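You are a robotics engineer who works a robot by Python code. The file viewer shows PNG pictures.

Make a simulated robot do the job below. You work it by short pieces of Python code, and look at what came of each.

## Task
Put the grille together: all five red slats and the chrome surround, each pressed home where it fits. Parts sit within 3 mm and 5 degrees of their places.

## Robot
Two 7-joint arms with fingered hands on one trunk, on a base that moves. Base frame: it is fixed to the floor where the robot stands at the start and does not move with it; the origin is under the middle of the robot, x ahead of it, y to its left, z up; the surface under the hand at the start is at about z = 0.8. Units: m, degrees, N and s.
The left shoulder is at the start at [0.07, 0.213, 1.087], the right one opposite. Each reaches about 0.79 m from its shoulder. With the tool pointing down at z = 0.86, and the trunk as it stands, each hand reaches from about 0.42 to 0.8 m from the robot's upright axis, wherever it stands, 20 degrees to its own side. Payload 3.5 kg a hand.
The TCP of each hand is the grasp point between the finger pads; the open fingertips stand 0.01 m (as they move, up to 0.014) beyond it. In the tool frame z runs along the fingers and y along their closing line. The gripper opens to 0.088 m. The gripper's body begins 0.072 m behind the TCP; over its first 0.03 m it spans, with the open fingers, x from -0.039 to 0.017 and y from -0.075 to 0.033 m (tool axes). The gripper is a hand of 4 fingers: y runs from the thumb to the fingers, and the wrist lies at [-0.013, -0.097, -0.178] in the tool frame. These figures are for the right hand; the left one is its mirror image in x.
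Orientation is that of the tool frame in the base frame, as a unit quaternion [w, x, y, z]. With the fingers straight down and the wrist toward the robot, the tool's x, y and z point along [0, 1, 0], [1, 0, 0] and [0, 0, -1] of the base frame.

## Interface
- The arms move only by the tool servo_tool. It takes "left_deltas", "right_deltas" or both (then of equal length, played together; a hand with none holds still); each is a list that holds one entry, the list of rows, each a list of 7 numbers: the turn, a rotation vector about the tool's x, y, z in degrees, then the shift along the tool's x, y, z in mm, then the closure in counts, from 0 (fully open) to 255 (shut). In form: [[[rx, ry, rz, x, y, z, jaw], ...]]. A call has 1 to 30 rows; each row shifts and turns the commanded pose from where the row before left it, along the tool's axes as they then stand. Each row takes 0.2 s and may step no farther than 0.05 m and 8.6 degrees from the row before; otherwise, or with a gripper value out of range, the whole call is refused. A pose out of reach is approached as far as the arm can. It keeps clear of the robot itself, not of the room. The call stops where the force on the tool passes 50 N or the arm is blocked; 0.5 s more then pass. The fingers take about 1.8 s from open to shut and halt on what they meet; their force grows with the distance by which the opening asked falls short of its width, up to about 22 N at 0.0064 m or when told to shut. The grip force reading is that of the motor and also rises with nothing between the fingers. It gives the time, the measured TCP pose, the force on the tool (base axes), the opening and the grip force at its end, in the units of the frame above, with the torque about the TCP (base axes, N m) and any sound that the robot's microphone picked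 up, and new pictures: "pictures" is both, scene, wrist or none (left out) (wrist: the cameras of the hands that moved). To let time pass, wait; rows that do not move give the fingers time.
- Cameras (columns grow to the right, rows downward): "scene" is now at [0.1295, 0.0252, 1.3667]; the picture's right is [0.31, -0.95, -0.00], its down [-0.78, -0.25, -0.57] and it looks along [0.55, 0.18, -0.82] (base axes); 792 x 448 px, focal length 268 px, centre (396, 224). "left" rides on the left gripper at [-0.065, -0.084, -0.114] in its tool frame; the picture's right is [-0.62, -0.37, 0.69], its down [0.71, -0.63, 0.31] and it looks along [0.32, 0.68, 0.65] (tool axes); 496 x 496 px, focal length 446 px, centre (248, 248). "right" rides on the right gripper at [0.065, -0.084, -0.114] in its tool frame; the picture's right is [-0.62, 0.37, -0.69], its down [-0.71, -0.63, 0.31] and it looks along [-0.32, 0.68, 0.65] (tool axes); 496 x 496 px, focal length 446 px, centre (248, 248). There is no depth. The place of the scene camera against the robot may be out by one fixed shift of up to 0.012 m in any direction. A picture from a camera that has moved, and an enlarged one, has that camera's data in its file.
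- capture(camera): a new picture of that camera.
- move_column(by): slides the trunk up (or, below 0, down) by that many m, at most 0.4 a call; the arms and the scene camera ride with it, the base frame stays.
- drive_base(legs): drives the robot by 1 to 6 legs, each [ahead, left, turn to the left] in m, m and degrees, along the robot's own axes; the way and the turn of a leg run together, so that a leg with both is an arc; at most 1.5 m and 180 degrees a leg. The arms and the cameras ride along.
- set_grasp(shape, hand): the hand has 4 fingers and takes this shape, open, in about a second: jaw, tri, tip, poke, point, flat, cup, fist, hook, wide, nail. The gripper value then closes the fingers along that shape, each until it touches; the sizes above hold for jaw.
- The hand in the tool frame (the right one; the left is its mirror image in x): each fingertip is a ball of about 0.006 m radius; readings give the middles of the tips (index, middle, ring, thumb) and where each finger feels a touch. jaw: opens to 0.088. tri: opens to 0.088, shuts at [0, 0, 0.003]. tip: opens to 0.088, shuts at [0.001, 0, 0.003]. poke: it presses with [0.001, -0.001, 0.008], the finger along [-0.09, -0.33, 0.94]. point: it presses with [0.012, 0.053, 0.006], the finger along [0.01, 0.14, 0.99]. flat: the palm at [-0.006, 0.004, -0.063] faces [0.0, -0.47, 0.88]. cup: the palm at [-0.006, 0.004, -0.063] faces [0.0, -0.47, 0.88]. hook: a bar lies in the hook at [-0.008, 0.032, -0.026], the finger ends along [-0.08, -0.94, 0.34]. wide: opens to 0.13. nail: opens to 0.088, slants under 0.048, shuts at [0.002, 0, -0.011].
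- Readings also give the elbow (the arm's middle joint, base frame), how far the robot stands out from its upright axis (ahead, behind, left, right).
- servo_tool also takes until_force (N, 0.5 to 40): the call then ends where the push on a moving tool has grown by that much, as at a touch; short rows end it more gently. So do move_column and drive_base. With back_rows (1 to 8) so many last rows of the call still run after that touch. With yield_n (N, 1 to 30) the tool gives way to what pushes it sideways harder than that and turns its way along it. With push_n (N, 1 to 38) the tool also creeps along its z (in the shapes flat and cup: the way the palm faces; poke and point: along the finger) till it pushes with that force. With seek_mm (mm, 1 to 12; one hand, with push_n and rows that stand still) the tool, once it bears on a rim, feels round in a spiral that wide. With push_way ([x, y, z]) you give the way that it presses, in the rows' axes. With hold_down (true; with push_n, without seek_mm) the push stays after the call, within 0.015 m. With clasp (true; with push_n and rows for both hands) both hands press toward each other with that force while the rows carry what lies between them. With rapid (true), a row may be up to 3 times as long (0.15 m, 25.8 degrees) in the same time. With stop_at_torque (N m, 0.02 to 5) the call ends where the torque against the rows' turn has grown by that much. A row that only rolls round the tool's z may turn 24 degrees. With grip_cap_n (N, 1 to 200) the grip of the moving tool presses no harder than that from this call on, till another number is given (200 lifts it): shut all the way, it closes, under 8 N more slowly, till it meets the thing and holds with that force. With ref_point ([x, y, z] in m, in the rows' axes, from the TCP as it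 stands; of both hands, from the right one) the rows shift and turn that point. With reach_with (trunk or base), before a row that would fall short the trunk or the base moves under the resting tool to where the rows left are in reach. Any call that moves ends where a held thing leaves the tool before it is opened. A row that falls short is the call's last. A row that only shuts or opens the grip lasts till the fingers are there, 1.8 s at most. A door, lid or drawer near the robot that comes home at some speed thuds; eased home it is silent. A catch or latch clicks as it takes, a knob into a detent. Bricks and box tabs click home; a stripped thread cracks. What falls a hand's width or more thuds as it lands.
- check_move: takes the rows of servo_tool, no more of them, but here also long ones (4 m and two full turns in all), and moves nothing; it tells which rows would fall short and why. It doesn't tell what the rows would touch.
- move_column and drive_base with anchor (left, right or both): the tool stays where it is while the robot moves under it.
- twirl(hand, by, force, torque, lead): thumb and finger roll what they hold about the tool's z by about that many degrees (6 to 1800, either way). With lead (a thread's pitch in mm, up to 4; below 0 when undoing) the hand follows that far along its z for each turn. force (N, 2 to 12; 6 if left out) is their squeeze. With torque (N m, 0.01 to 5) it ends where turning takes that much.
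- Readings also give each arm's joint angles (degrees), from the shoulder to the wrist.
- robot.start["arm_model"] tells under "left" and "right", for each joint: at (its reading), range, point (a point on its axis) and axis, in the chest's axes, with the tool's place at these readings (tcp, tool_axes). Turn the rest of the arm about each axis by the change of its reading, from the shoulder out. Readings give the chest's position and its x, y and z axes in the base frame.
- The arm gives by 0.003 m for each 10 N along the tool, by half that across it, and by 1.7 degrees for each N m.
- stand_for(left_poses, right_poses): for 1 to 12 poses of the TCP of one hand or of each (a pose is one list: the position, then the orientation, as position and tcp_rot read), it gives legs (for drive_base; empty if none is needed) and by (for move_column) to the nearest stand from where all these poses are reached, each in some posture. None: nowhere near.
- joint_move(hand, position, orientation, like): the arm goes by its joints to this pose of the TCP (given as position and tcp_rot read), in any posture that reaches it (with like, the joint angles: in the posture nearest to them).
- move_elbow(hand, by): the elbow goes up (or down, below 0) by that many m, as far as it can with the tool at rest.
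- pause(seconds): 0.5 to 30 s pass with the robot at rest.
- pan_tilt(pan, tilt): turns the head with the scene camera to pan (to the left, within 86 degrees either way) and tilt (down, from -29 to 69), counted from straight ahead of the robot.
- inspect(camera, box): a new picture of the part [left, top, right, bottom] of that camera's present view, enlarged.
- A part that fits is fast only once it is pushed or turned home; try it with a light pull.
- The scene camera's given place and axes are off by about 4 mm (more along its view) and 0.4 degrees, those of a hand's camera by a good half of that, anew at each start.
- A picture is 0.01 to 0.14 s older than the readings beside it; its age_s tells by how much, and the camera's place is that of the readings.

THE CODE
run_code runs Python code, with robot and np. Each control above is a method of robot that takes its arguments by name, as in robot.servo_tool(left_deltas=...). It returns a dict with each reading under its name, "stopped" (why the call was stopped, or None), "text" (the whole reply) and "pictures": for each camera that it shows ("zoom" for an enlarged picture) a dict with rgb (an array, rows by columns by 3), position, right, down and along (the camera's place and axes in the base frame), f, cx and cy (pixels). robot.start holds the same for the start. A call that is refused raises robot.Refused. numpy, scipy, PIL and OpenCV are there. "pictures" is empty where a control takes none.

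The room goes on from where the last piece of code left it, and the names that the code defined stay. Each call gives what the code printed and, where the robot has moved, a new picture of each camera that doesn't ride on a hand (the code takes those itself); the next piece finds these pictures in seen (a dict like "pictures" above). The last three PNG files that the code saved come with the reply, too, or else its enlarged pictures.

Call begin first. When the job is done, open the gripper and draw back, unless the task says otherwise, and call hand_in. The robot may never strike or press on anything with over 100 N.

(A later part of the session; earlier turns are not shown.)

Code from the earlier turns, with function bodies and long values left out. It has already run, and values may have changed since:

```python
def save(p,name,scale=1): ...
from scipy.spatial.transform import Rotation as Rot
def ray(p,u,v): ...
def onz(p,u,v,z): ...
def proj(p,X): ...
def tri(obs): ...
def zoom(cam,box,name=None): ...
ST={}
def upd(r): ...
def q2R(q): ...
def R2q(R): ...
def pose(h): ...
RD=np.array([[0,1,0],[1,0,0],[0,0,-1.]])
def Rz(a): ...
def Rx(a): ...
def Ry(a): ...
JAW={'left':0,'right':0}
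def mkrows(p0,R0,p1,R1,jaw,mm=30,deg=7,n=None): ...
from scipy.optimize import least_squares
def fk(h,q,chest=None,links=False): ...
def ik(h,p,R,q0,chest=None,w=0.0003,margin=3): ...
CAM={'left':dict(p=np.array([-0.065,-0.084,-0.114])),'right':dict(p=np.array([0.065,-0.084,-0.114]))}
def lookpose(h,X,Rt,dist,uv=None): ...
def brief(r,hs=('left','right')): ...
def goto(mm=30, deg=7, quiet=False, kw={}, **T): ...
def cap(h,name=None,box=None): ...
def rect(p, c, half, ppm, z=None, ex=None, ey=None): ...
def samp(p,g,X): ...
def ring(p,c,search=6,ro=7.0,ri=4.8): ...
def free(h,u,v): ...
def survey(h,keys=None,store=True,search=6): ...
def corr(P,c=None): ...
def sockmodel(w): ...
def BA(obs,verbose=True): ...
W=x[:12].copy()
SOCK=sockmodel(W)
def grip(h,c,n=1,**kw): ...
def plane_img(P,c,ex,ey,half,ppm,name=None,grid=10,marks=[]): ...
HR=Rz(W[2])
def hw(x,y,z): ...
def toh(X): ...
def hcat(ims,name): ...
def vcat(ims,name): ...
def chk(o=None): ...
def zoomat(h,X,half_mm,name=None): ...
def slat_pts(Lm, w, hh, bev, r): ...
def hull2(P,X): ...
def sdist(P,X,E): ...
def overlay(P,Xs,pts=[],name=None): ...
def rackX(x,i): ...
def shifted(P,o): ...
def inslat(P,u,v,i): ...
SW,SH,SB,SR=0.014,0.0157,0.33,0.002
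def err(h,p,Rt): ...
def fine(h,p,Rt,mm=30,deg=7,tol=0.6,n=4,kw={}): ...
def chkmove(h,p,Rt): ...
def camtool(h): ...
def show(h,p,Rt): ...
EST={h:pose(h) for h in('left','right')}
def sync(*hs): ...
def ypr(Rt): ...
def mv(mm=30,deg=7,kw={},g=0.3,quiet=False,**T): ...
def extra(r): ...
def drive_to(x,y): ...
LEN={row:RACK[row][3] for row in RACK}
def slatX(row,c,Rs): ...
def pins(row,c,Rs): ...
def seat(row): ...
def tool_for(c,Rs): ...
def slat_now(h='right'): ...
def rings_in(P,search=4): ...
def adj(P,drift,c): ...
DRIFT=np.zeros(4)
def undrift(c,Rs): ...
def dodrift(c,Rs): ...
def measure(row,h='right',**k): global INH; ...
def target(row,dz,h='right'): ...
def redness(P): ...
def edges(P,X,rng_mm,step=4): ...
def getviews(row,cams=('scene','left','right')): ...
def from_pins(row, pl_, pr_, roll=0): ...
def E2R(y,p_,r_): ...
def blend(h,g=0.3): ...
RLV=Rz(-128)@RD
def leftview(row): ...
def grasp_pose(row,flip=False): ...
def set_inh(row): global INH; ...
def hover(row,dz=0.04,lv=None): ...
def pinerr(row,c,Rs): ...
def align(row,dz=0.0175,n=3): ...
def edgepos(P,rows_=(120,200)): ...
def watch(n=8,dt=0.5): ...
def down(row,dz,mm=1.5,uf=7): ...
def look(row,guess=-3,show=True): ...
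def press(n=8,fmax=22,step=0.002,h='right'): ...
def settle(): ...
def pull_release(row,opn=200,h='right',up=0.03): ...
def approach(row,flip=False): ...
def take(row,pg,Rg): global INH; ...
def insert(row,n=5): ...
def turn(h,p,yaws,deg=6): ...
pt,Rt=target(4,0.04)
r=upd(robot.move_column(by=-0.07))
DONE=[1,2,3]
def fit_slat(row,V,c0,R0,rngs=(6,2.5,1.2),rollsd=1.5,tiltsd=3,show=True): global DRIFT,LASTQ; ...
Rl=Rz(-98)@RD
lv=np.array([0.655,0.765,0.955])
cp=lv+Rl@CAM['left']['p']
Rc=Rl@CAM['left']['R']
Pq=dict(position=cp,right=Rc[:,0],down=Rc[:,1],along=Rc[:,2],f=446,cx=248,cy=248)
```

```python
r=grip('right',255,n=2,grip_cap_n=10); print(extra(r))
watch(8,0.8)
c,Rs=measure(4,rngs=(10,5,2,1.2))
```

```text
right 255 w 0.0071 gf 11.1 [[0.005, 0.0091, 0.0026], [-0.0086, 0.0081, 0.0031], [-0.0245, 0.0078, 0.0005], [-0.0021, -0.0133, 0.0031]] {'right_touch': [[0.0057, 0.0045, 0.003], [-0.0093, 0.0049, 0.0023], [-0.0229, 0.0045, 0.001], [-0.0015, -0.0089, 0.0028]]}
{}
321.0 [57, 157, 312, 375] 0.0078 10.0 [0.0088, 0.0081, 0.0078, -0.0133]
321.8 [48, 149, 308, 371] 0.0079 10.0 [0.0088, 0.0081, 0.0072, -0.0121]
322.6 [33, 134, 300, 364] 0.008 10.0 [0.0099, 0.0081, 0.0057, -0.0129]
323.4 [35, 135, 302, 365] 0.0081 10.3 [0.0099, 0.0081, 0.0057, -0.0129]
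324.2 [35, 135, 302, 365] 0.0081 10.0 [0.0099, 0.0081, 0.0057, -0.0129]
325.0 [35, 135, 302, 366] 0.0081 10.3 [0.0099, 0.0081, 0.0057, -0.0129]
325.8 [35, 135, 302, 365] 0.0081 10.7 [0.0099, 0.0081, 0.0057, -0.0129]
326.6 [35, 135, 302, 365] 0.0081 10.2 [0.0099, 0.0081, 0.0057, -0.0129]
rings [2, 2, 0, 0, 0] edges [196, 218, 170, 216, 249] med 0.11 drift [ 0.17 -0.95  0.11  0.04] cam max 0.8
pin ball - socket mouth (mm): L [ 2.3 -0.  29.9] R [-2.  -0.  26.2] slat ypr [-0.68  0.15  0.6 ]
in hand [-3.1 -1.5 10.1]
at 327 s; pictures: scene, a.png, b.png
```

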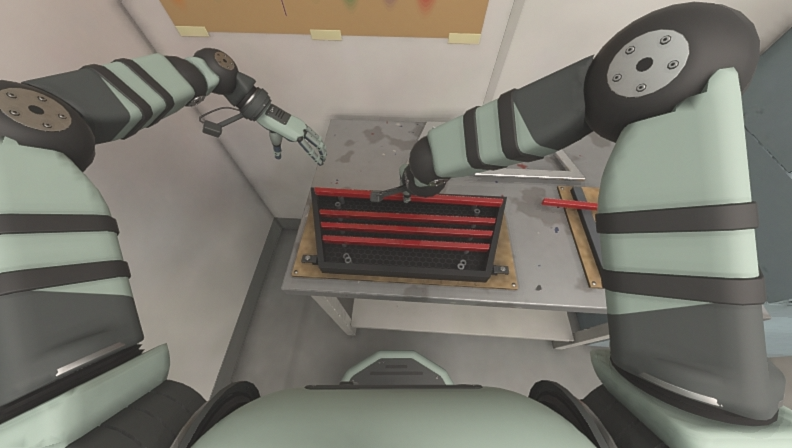

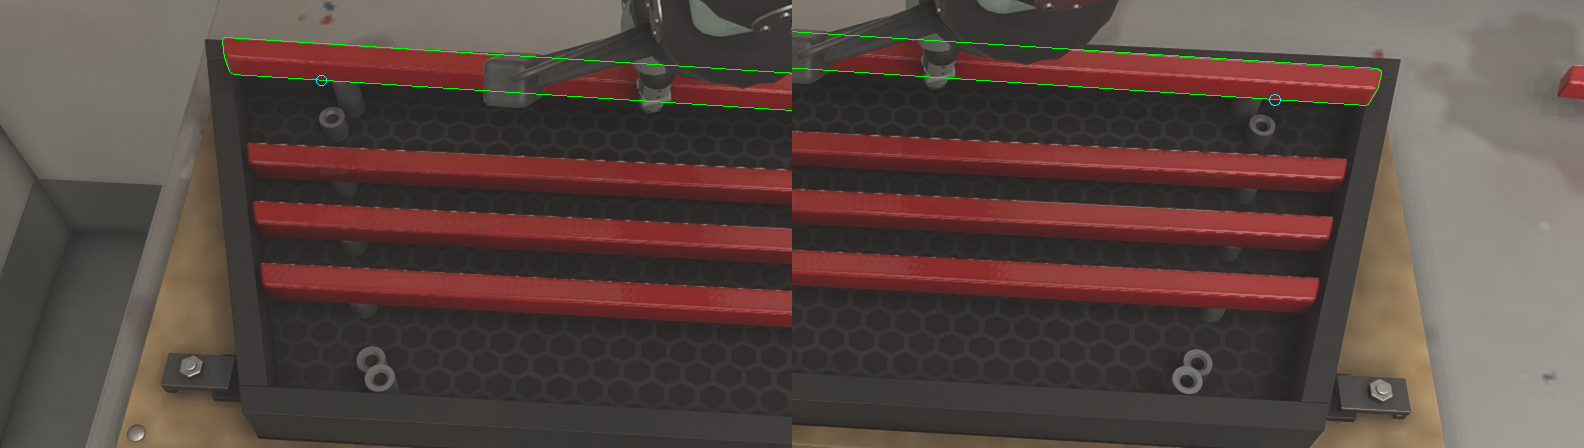

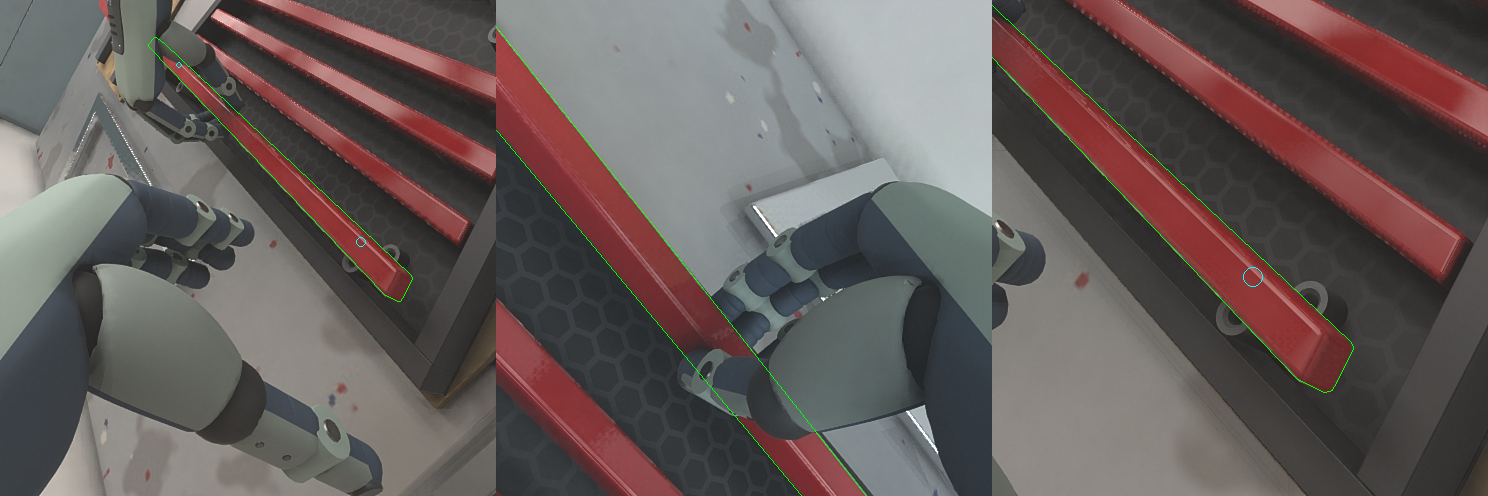

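```python
mv(right=target(4,0.021),mm=5,deg=2,g=0.0,quiet=True)
c,Rs=measure(4,rngs=(6,2,1.2),show=False); e=pinerr(4,c,Rs)
if abs(e[:,:2]).max()<2.2: e=insert(4)
```

```text
right p [0.6076 0.5258 0.8588] ypr [ 4.64 -0.49  1.74] dev [-0.2  0.1  3.3] [0.13 0.27 0.06] F [0.25, -0.05, -0.69] M [0.02, 0.01, 0.0] w 0.0081
rings [1, 2, 0, 0, 0] edges [198, 212, 167, 215, 263] med 0.13 drift [-0.32 -1.25 -0.16  0.03] cam max 0.3
pin ball - socket mouth (mm): L [-0.7 -0.7 13.5] R [-1.6 -0.7 13.6] slat ypr [-0.15  0.74 -0.01]
in hand [-3.3 -2.1  8.7]
rings [1, 2, 1, 0, 1] edges [190, 198, 166, 208, 263] med 0.13 drift [-0.48 -1.35 -0.07  0.  ] cam max 1.0
pin ball - socket mouth (mm): L [-4.9 -0.2  6.8] R [ 5.2 -0.   7.3] slat ypr [ 1.63  0.35 -0.08]
in hand [-3.3 -1.7  9.1]
rings [1, 1, 0, 0, 0] edges [184, 197, 167, 213, 270] med 0.15 drift [ 0.16 -0.93  0.11  0.04] cam max 0.8
pin ball - socket mouth (mm): L [3.4 0.4 7.9] R [-1.8  0.5  5.4] slat ypr [-0.86 -0.95  0.41]
in hand [-3.5 -1.7 10. ]
rings [1, 1, 0, 0, 0] edges [198, 215, 168, 214, 270] med 0.14 drift [ 0.07 -1.04  0.07  0.04] cam max 0.5
pin ball - socket mouth (mm): L [1.2 0.3 8.2] R [-1.   0.3  7.6] slat ypr [-0.35  0.14  0.09]
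in hand [-3.1 -1.5  9.5]
rings [1, 1, 0, 0, 0] edges [199, 213, 168, 213, 272] med 0.14 drift [-0.07 -1.06  0.09  0.05] cam max 0.7
pin ball - socket mouth (mm): L [-0.3  0.2  7.1] R [0.5 0.2 6.8] slat ypr [0.13 0.33 0.05]
in hand [-2.9 -1.2 10. ]
right p [0.6074 0.5257 0.8467] ypr [ 4.37 -0.72  1.3 ] dev [0.8 0.8 1.7] [0.21 0.18 0.06] F [0.63, -0.37, -0.12] M [0.02, -0.02, -0.01] w 0.0085
right p [0.6074 0.5257 0.8432] ypr [ 4.37 -0.72  1.3 ] dev [ 1.1 -0.2  3.7] [0.2  0.17 0.06] F [0.66, -0.75, 3.67] M [-0.02, -0.02, -0.01] w 0.0083
rings [1, 1, 1, 0, 1] edges [188, 201, 156, 215, 264] med 0.15 drift [ 0.03 -1.72  0.07  0.07] cam max 1.1
pin ball - socket mouth (mm): L [-0.   0.9  0.1] R [ 0.4  0.9 -0.5] slat ypr [ 0.06 -0.99  0.11]
at 336 s; pictures: scene, a.png, b.png
```

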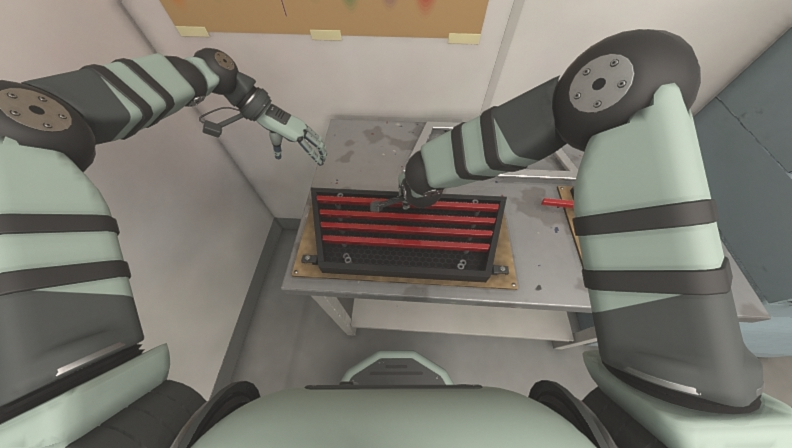

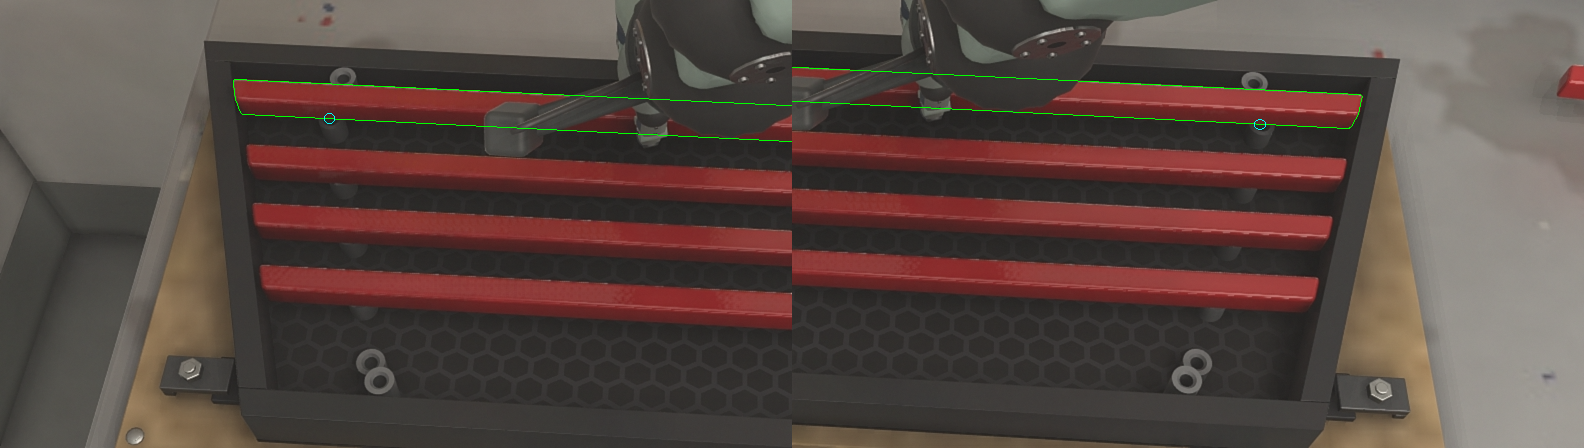

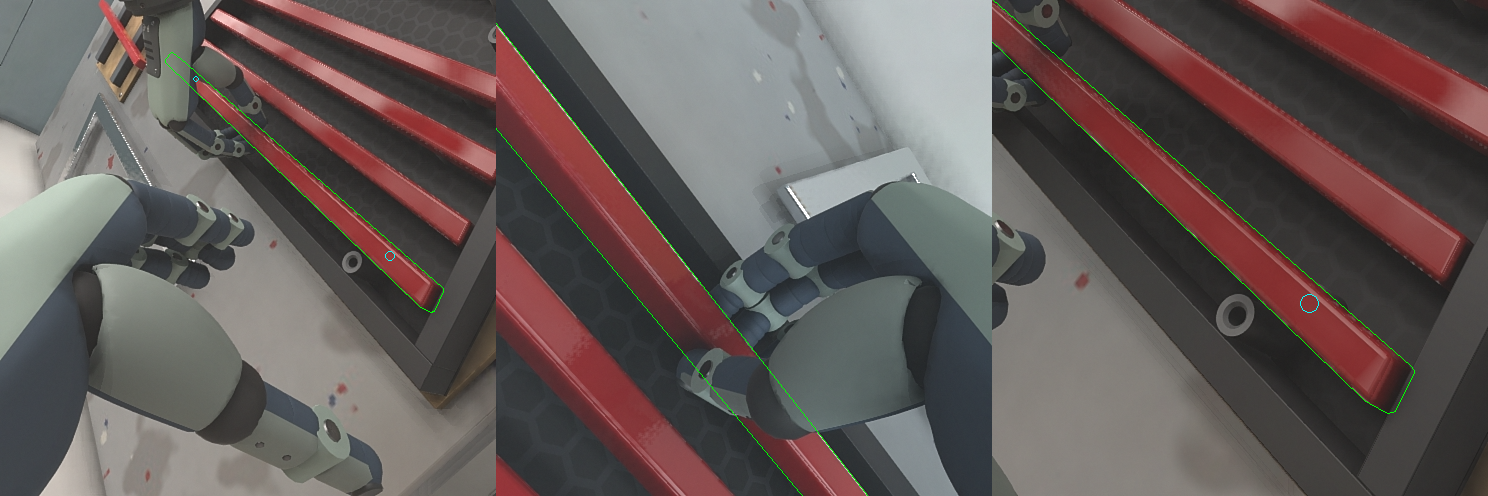

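```python
p,Rt=EST['right']; mv(right=(p+[0,-0.0005,0],Rt),g=0,kw=dict(grip_cap_n=18))
ok=press(n=3,fmax=14); print(ST.get('right_touch')); e=look(4,-3)
```

```text
right p [0.6074 0.5252 0.8432] ypr [ 4.37 -0.72  1.3 ] dev [1.2 1.8 3.4] [0.29 0.11 0.16] F [-0.1, 0.33, 3.78] M [-0.02, 0.02, 0.05] w 0.0069
right p [0.6074 0.5253 0.8412] ypr [ 4.37 -0.72  1.3 ] dev [-0.3  1.1  4.8] [ 0.24 -0.02  0.27] F [0.77, 1.22, 4.74] M [0.01, -0.02, 0.11] w 0.0069
right p [0.6075 0.5254 0.8392] ypr [ 4.37 -0.72  1.3 ] dev [0.6 0.5 6. ] [ 0.2  -0.18  0.26] F [0.75, -0.11, 7.41] M [-0.01, -0.09, 0.07] w 0.0069
right p [0.6076 0.5254 0.8372] ypr [ 4.37 -0.72  1.3 ] dev [0.3 1.3 7.9] [ 0.3  -0.5   0.27] F [-0.03, 0.45, 11.28] M [-0.04, -0.16, 0.07] w 0.0061
[[0.0043, 0.0062, 0.003], [-0.0112, 0.0218, 0.0018], [-0.0226, 0.003, -0.0016], [-0.0007, -0.0082, 0.0038]]
rings [2, 1, 1, 0, 1] edges [174, 186, 155, 212, 261] med 0.17 drift [-0.06 -1.4  -0.23  0.03] cam max 1.0
pin ball - socket mouth (mm): L [ 0.2 -0.1 -2.2] R [ 0.8 -0.1 -3.1] slat ypr [ 0.1  -0.57  0.15]
at 341 s; pictures: scene, a.png, b.png
```

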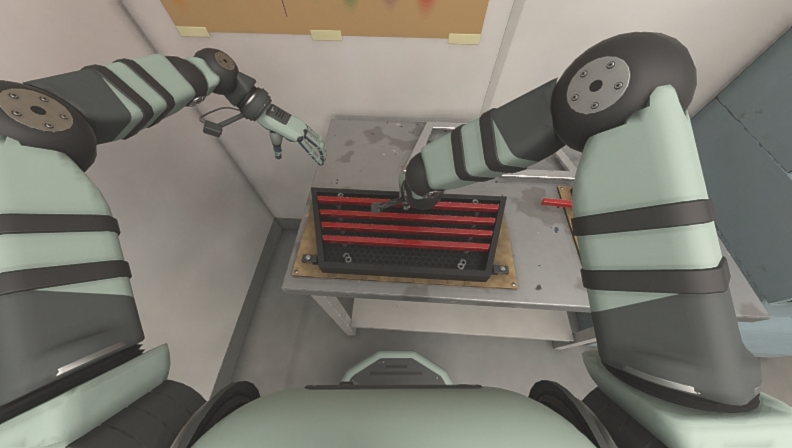

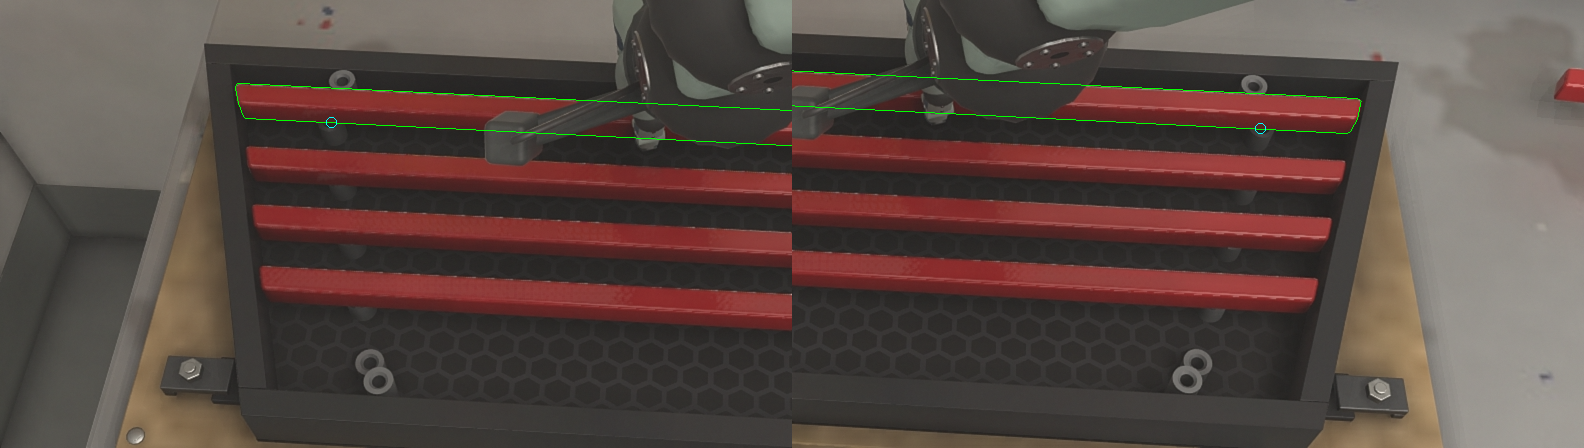

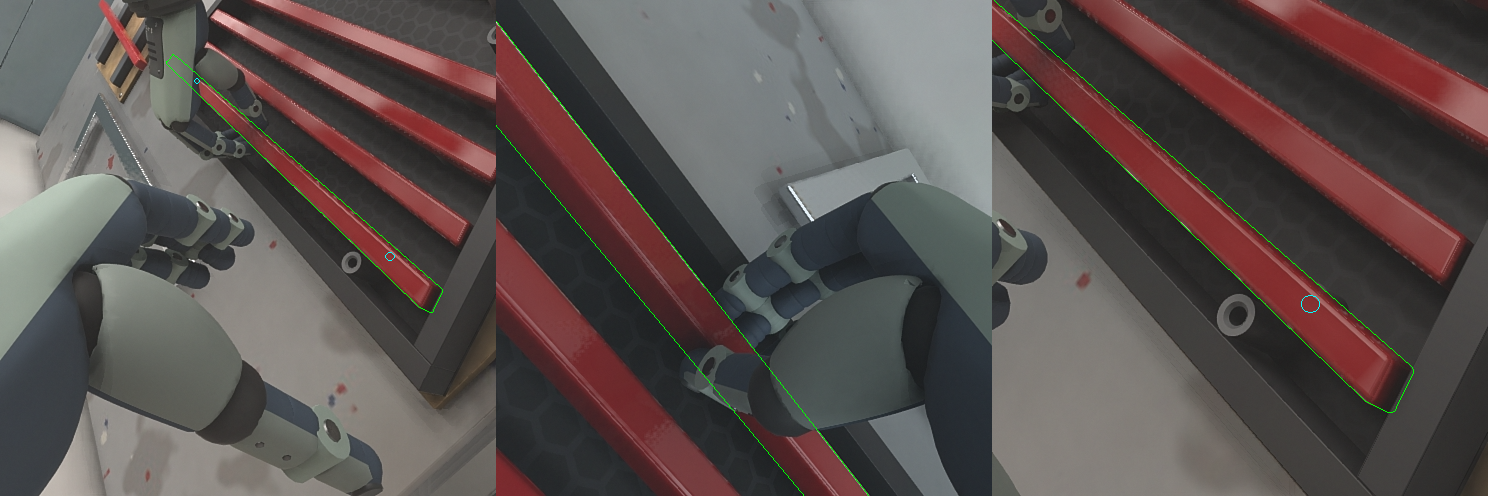

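```python
p,Rt=EST['right']; mv(right=(p+[0,0,0.0065],Rt),mm=2,g=0)
r=grip('right',208); print(extra(r),ST['right_ft_force'])
p,Rt=EST['right']; mv(right=(p+[0,0,0.03],Rt),mm=4,g=0.5)
e=look(4,-3)
```

```text
right p [0.6076 0.5254 0.8437] ypr [ 4.37 -0.72  1.3 ] dev [0.2 0.8 1.9] [0.22 0.03 0.22] F [1.04, 1.85, 2.02] M [0.01, -0.04, 0.04] w 0.0054
right 208 w 0.0168 gf 0.1 [[0.0031, 0.0143, 0.0045], [-0.0102, 0.0112, 0.0021], [-0.0241, 0.0121, 0.0001], [0.0, -0.0177, 0.0027]] {'right_touch': [None, [-0.0119, 0.0238, 0.0022], None, None]}
{} [-4.4, 0.1, 2.8]
right p [0.6069 0.5253 0.8743] ypr [ 4.4  -0.62  1.39] dev [-1.5 -0.3  1.2] [0.18 0.22 0.06] F [0.09, 0.14, 0.16] M [-0.01, -0.03, 0.01] w 0.0169
rings [1, 1, 1, 0, 1] edges [257, 275, 175, 190, 260] med 0.15 drift [ 0.46 -1.63 -0.18  0.08] cam max 0.5
pin ball - socket mouth (mm): L [ 0.2  0.  -2.3] R [ 0.6  0.  -3.3] slat ypr [ 0.07 -2.09  0.15]
at 346 s; pictures: scene, a.png, b.png
```

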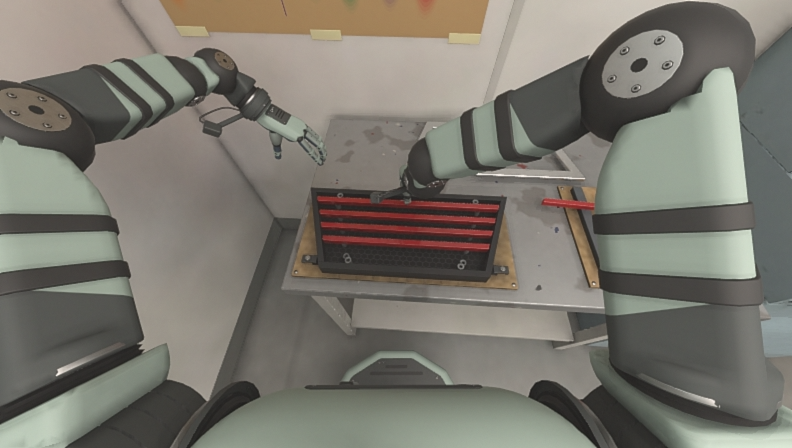

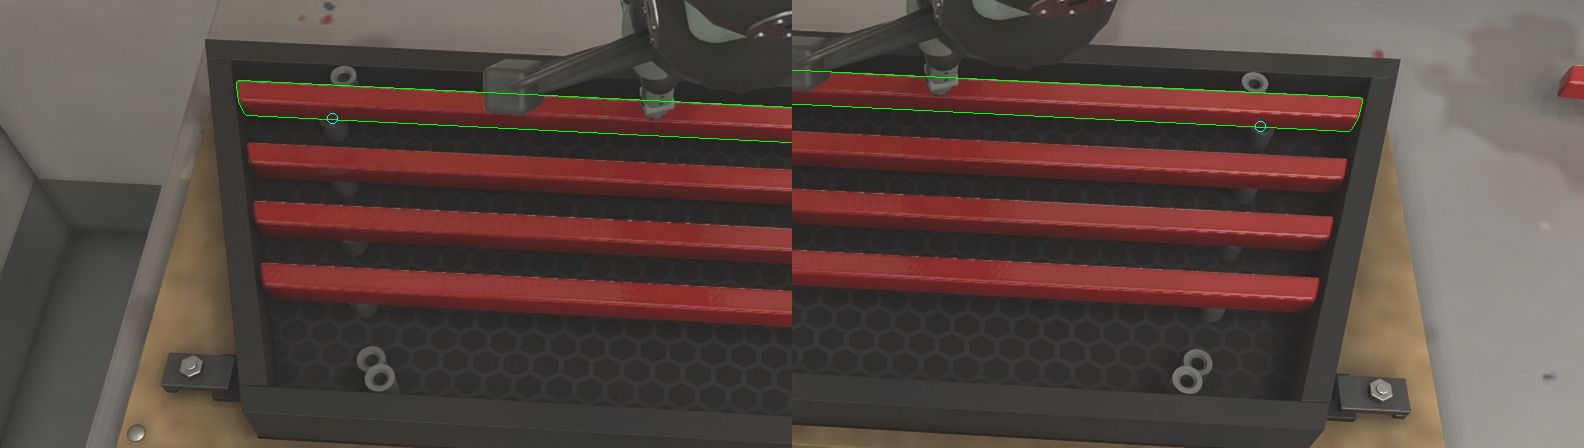

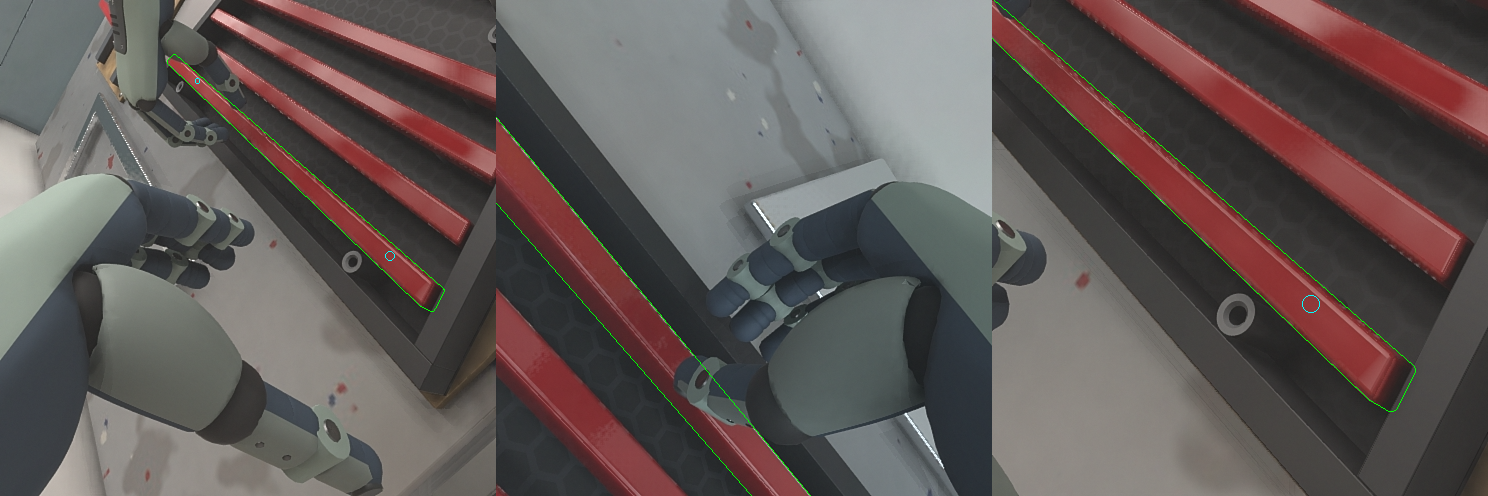

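```python
c4,_=undrift(*seat(4))
Rp=Rz(W[2])@RD
mv(right=(c4+[0,0,0.09],Rp),quiet=True)
r=upd(robot.set_grasp(shape='poke',hand='right')); JAW['right']=0; print(extra(r),ST['right_fingertips'],ST['right_grip_width'])
settle(); blend('right')
POKE=np.array([0.001,-0.001,0.008])
mv(right=(c4+[0,0,0.016+0.006+0.012]-Rp@POKE,Rp),mm=10,g=0.5)
print(ST['right_fingertips'])
zoomat('left',c4+[0,0,0.03],50,'a.png'); cap('right','b.png');
```

```text
{} [[0.0007, 0.0028, 0.0033], [-0.0079, -0.0016, -0.0359], [-0.0215, -0.0066, -0.0418], [0.0089, 0.0013, -0.0333]] 0.0001
right p [0.6072 0.5222 0.87  ] ypr [-3.46 -0.01  0.09] dev [ 0.5 -0.4  0.3] [ 0.18 -0.03 -0.01] F [0.13, 0.06, 0.13] M [0.01, -0.03, 0.01] w 0.0001
[[0.0025, -0.0001, 0.0019], [-0.0084, -0.0029, -0.0403], [-0.021, -0.0057, -0.0458], [0.005, -0.0028, -0.0346]]
at 352 s; pictures: scene, a.png, b.png
```

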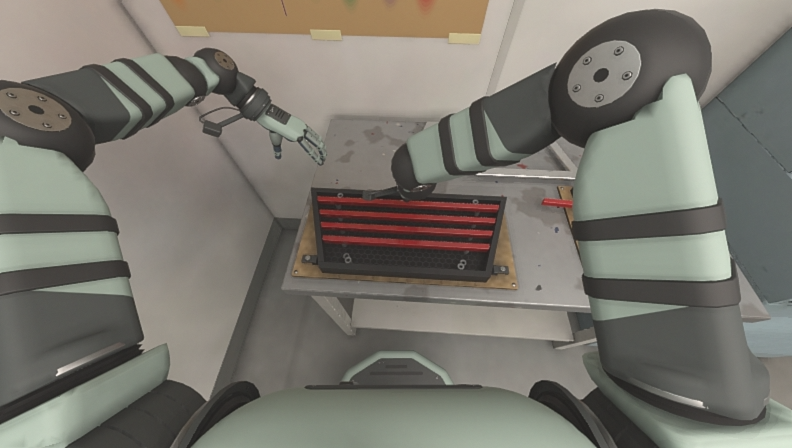

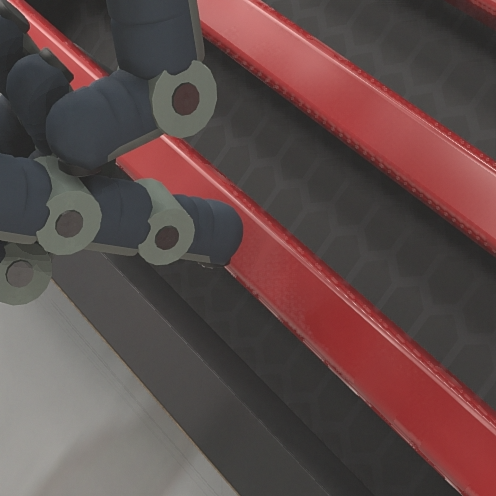

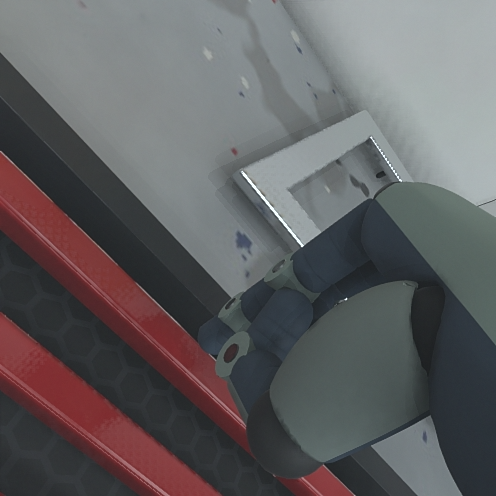

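```python
p,Rt=EST['right']; r=mv(right=(p+[0,0,-0.012],Rt),mm=3,g=0,kw=dict(until_force=5))
def poke_press(n=10,fmax=24,step=0.002,h='right'):
    for i in range(n):
        p,Rt=EST[h]
        r=mv(mm=1.0,g=0.0,kw=dict(until_force=12),**{h:(p+[0,0,-step],Rt)}); print('   tip',ST[h+'_fingertips'][0],'z',ST[h+'_position'][2])
        if r.get('heard') or ST.get('_h'): return True
        if r['stopped'] or ST[h+'_mean force'][2]>fmax: return False
ok=poke_press(n=9); print(ok); e=look(4,-8)
```

```text
right p [0.6072 0.5222 0.858 ] ypr [-3.46 -0.01  0.09] dev [0.6 1.  0.9] [-0.01 -0.1  -0.1 ] F [-0.03, 0.12, 0.84] M [0.03, -0.01, -0.01] w 0.0001
right p [0.6072 0.5222 0.856 ] ypr [-3.46 -0.01  0.09] dev [0.6 1.1 1.2] [ 0.12 -0.25 -0.13] F [0.68, -0.46, 5.34] M [0.04, -0.02, 0.01] w 0.0001
   tip [0.0015, -0.0004, 0.0017] z 0.858
right p [0.6072 0.5222 0.854 ] ypr [-3.46 -0.01  0.09] dev [ 1.1 -0.1  2.3] [ 0.13 -0.29 -0.1 ] F [0.88, 0.19, 5.69] M [0.02, 0.02, -0.01] w 0.0001
   tip [0.0023, -0.0018, 0.002] z 0.8561
right p [0.6072 0.5222 0.852 ] ypr [-3.46 -0.01  0.09] dev [1.3 0.2 4.2] [ 0.25 -0.45 -0.11] F [1.52, 0.05, 8.38] M [0.03, -0.05, 0.0] w 0.0001
   tip [0.0021, 0.0001, 0.002] z 0.856
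right p [0.6072 0.5222 0.85  ] ypr [-3.46 -0.01  0.09] dev [2.3 1.1 7.5] [-0.   -0.71 -0.21] F [1.47, 0.53, 14.71] M [0.04, -0.07, 0.02] w 0.0001
   tip [0.0016, 0.0013, 0.0035] z 0.8567
right p [0.6072 0.5222 0.848 ] ypr [-3.46 -0.01  0.09] dev [2.4 0.5 8.6] [-0.04 -0.82 -0.21] F [0.82, 0.55, 19.32] M [0.06, -0.11, 0.01] w 0.0001
   tip [0.002, -0.0005, 0.0023] z 0.8572
right p [0.6072 0.5222 0.846 ] ypr [-3.46 -0.01  0.09] dev [ 3.3  1.  10. ] [ 0.02 -0.95 -0.27] F [0.82, -0.82, 21.5] M [0.08, -0.09, -0.01] w 0.0001
   tip [0.002, -0.0005, 0.0023] z 0.856
right p [0.6072 0.5222 0.844 ] ypr [-3.46 -0.01  0.09] dev [ 4.4  0.6 11.3] [ 0.01 -1.07 -0.31] F [-0.54, -1.51, 23.76] M [0.14, -0.1, -0.01] w 0.0001
   tip [0.0017, -0.0007, 0.0017] z 0.855
right p [0.6072 0.5222 0.842 ] ypr [-3.46 -0.01  0.09] dev [ 3.5  0.5 13.4] [ 0.02 -1.11 -0.3 ] F [-0.14, -1.65, 27.76] M [0.11, -0.05, -0.02] w 0.0001
   tip [0.0017, -0.0007, 0.0017] z 0.8549
False
rings [2, 1, 1, 0, 1] edges [227, 252, 140, 163, 248] med 0.13 drift [ 0.36 -1.4  -0.25  0.05] cam max 0.6
pin ball - socket mouth (mm): L [ 0.4 -0.3 -4.3] R [ 1.2 -0.3 -5.2] slat ypr [0.14 5.17 0.15]
at 365 s; pictures: scene, a.png, b.png
```

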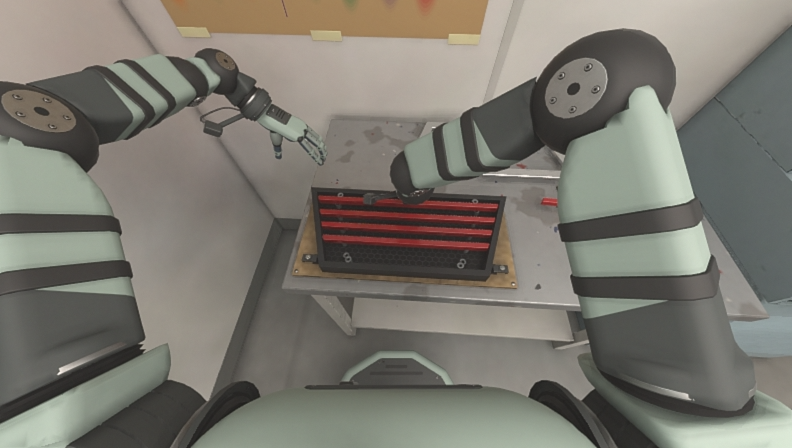

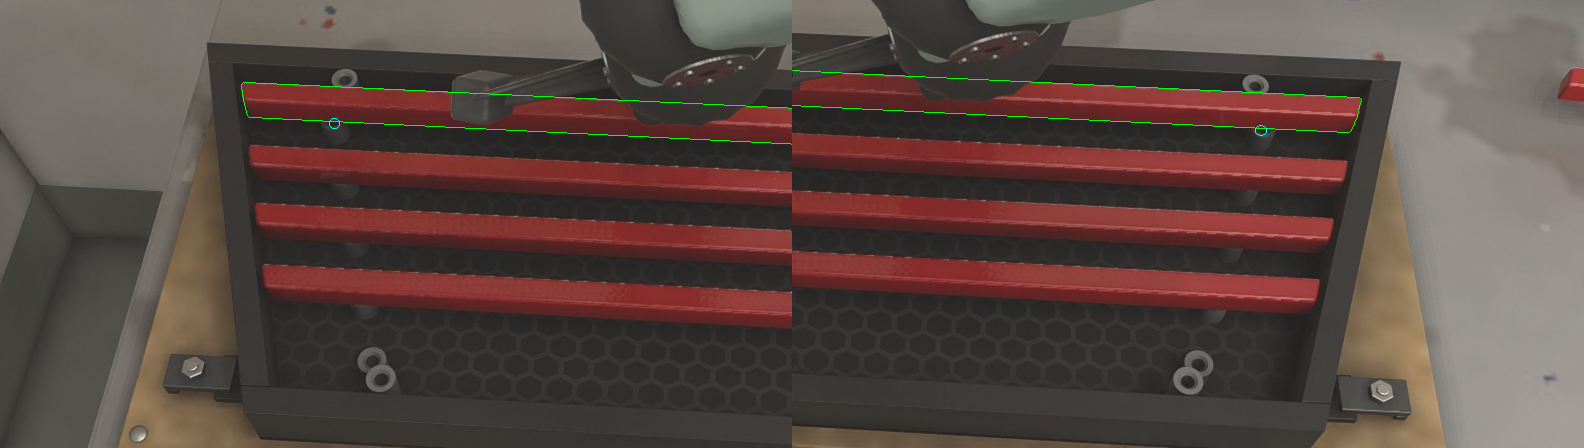

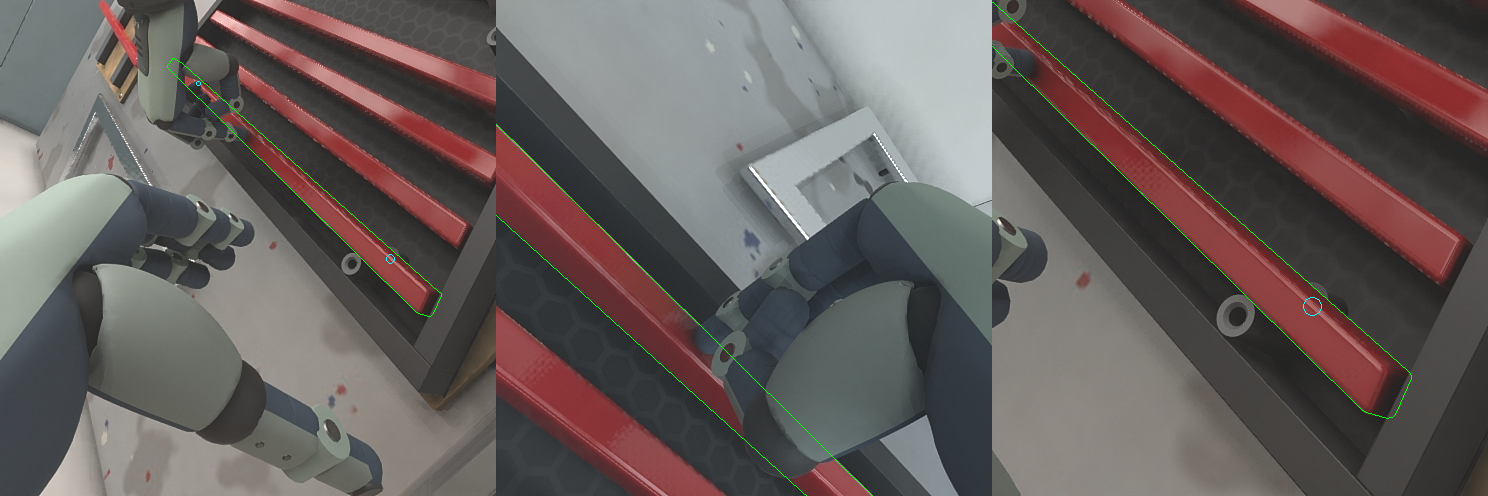

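```python
print(ST.get('right_touch'))
p,Rt=EST['right']; r=mv(right=(p+[0,0,0.022],Rt),mm=3,g=0.5)
V=getviews(4); c,Rs=fit_slat(4,V,*from_pins(4,[0,0,-5],[0,0,-5],4),rngs=(4,2,1.2),rollsd=6)
zoomat('left',c4+[0,0,0.02],35,'c.png');
```

```text
[[0.0037, 0.0021, 0.0086], None, None, None]
right p [0.6074 0.5225 0.8632] ypr [-3.52 -0.02 -0.06] dev [ 0.3  0.5 -1.6] [-0.31 -0.01 -0.13] F [-0.16, 0.08, 0.01] M [0.02, 0.02, 0.0] w 0.0001
rings [2, 1, 1, 0, 1] edges [245, 270, 147, 168, 259] med 0.17 drift [ 0.32 -1.44  0.07  0.06] cam max 0.6
pin ball - socket mouth (mm): L [ 0.4 -0.3 -4.2] R [ 0.8 -0.3 -4.9] slat ypr [0.08 2.64 0.12]
at 368 s; pictures: scene, a.png, b.png, c.png
```

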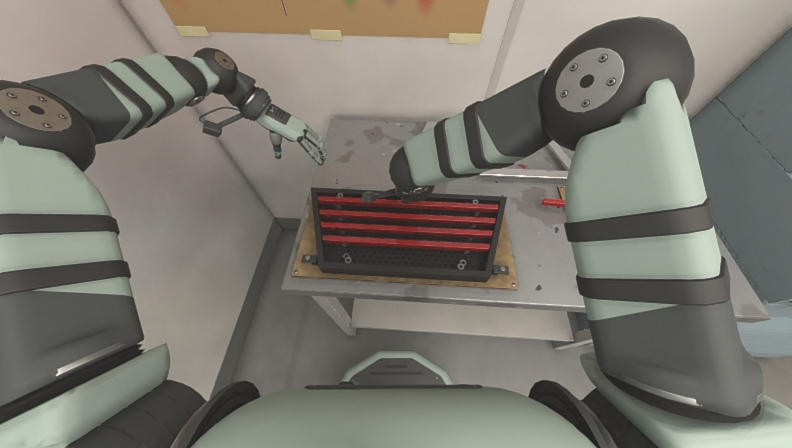

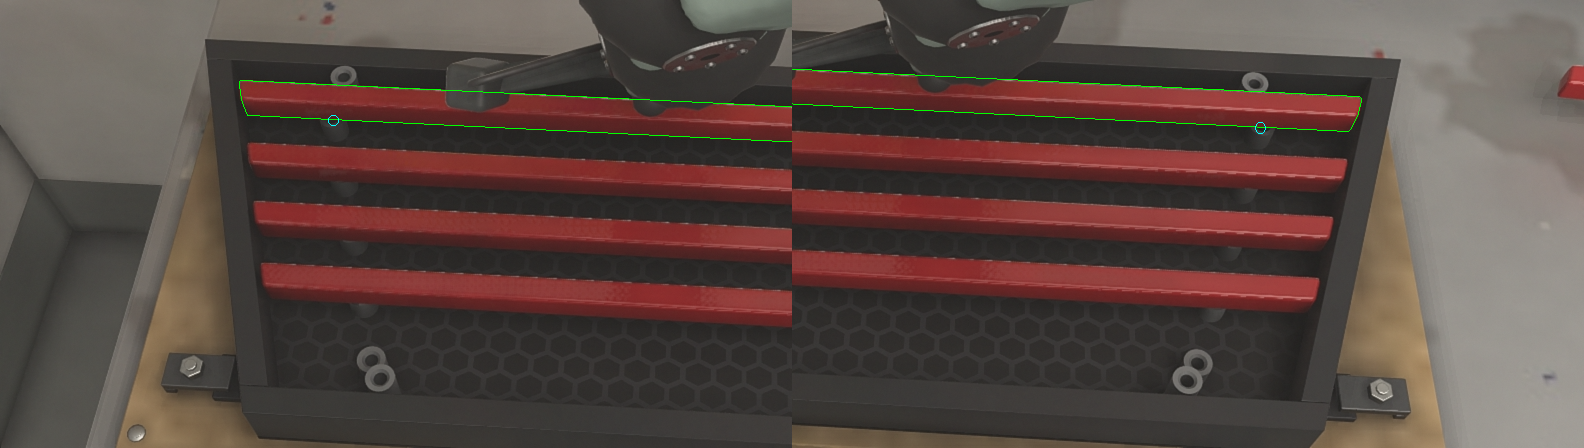

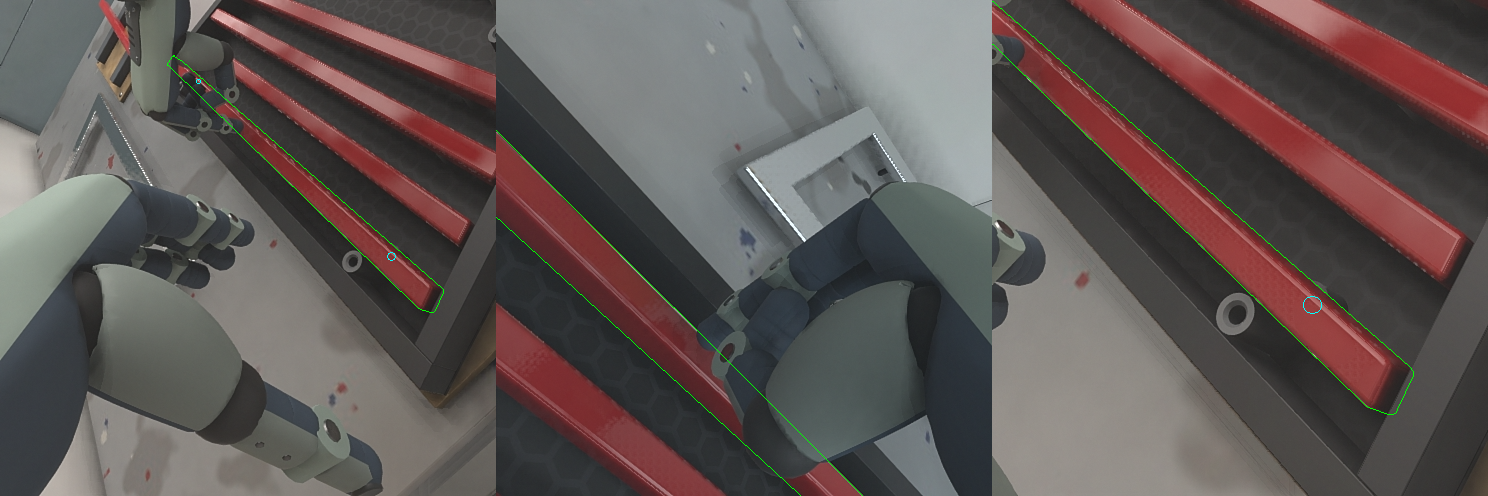

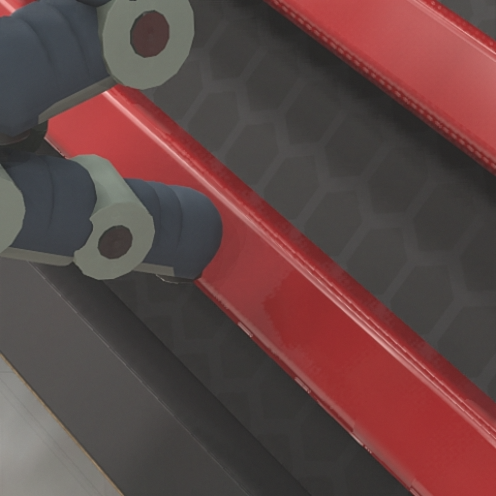

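```python
c4,_=undrift(*seat(4)); TOUCH=np.array([0.0037,0.0021,0.0086])
pt=c4+[-0.0018,0,0.016+0.0045+0.003]-Rp@TOUCH; print(pt)
mv(right=(pt+[0,0,0.003],Rp),mm=3,g=0.5); mv(right=(pt,Rp),mm=3,g=0.3)
def poke_press(n=10,fmax=24,step=0.002,h='right',comp=(-0.0003,0)):
    F0=0
    for i in range(n):
        p,Rt=EST[h]; k=1 if ST[h+'_mean force'][2]>4 else 0
        r=mv(mm=1.0,g=0.0,kw=dict(until_force=12),**{h:(p+[comp[0]*k,comp[1]*k,-step],Rt)}); t=(ST.get(h+'_touch') or [None])[0]
        print('   touch',t,None if t is None else np.round(toh(pose(h)[0]+pose(h)[1]@np.array(t)+DRIFT[:3]/1000)*1000,1))
        if r.get('heard') or ST.get('_h'): return True
        if r['stopped'] or ST[h+'_mean force'][2]>fmax: return False
ok=poke_press(n=10,fmax=23); print(ok)
V=getviews(4); c,Rs=fit_slat(4,V,*from_pins(4,[0,0,-7],[0,0,-7],0),rngs=(4,2,1.2),rollsd=6)
```

```text
[0.6021 0.5198 0.8597]
right p [0.6019 0.52   0.8624] ypr [-3.52 -0.02 -0.12] dev [-0.3  0.4 -0.7] [-0.24 -0.02 -0.14] F [-0.25, -0.34, -0.01] M [0.01, 0.01, 0.0] w 0.0001
right p [0.6021 0.5199 0.8594] ypr [-3.52 -0.02 -0.07] dev [ 0.   0.5 -1. ] [-0.22 -0.04 -0.21] F [0.37, -0.15, -0.21] M [-0.02, -0.03, 0.01] w 0.0001
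right p [0.6021 0.5199 0.8574] ypr [-3.52 -0.02 -0.07] dev [ 0.7 -0.2 -0.8] [-0.22  0.05 -0.01] F [-0.09, -0.2, 0.72] M [-0.04, -0.02, -0.01] w 0.0001
   touch [0.0032, 0.0038, 0.0088] [ 72.3  -0.6 848. ]
right p [0.6021 0.5199 0.8554] ypr [-3.52 -0.02 -0.07] dev [ 0.6 -0.3  0.1] [-0.13 -0.04 -0.08] F [-0.12, -0.53, 1.41] M [-0.03, 0.03, 0.02] w 0.0001
   touch [0.0052, 0.0011, 0.0083] [ 69.9   0.4 847.7]
right p [0.6021 0.5199 0.8534] ypr [-3.52 -0.02 -0.07] dev [-0.7 -0.1  3.4] [-0.01 -0.18  0.02] F [-1.51, -0.22, 7.35] M [0.04, -0.04, 0.01] w 0.0001
   touch [0.0041, 0.0019, 0.009] [ 69.3   0.1 848.2]
right p [0.6018 0.5199 0.8514] ypr [-3.52 -0.02 -0.07] dev [-0.4 -0.   5.3] [-0.08 -0.32 -0.08] F [-2.37, -0.97, 10.5] M [0.01, 0.0, -0.01] w 0.0001
   touch [0.0044, 0.002, 0.0091] [ 69.4   0.4 848. ]
right p [0.6015 0.5199 0.8494] ypr [-3.52 -0.02 -0.07] dev [ 0.4 -0.2  7.1] [-0.03 -0.51 -0.13] F [-4.31, -1.13, 16.41] M [0.05, -0.01, -0.02] w 0.0001
   touch [0.0044, 0.0028, 0.0093] [ 71.1   0.7 847.3]
right p [0.6012 0.5199 0.8474] ypr [-3.52 -0.02 -0.07] dev [ 0.7 -0.3  9. ] [ 0.03 -0.62 -0.14] F [-4.41, -1.81, 19.31] M [0.06, -0.01, 0.01] w 0.0001
   touch [0.0042, 0.0031, 0.0093] [ 71.4   0.6 847.2]
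right p [0.6009 0.5199 0.8454] ypr [-3.52 -0.02 -0.07] dev [-0.5  0.1  6.8] [ 0.06 -0.51 -0.06] F [-4.77, -1.72, 16.79] M [0.06, -0.02, 0.01] w 0.0001
  stop: None {'heard': 'snap'}
   touch [0.0038, 0.0031, 0.0098] [ 69.6  -0.6 842.2]
True
rings [2, 2, 1, 0, 1] edges [164, 205, 132, 173, 249] med 0.16 drift [ 0.24 -0.33 -0.02  0.02] cam max 0.3
pin ball - socket mouth (mm): L [ 0.5 -0.3 -8.1] R [ 0.8 -0.3 -8.6] slat ypr [0.06 1.21 0.08]
at 380 s; pictures: scene, a.png, b.png
```

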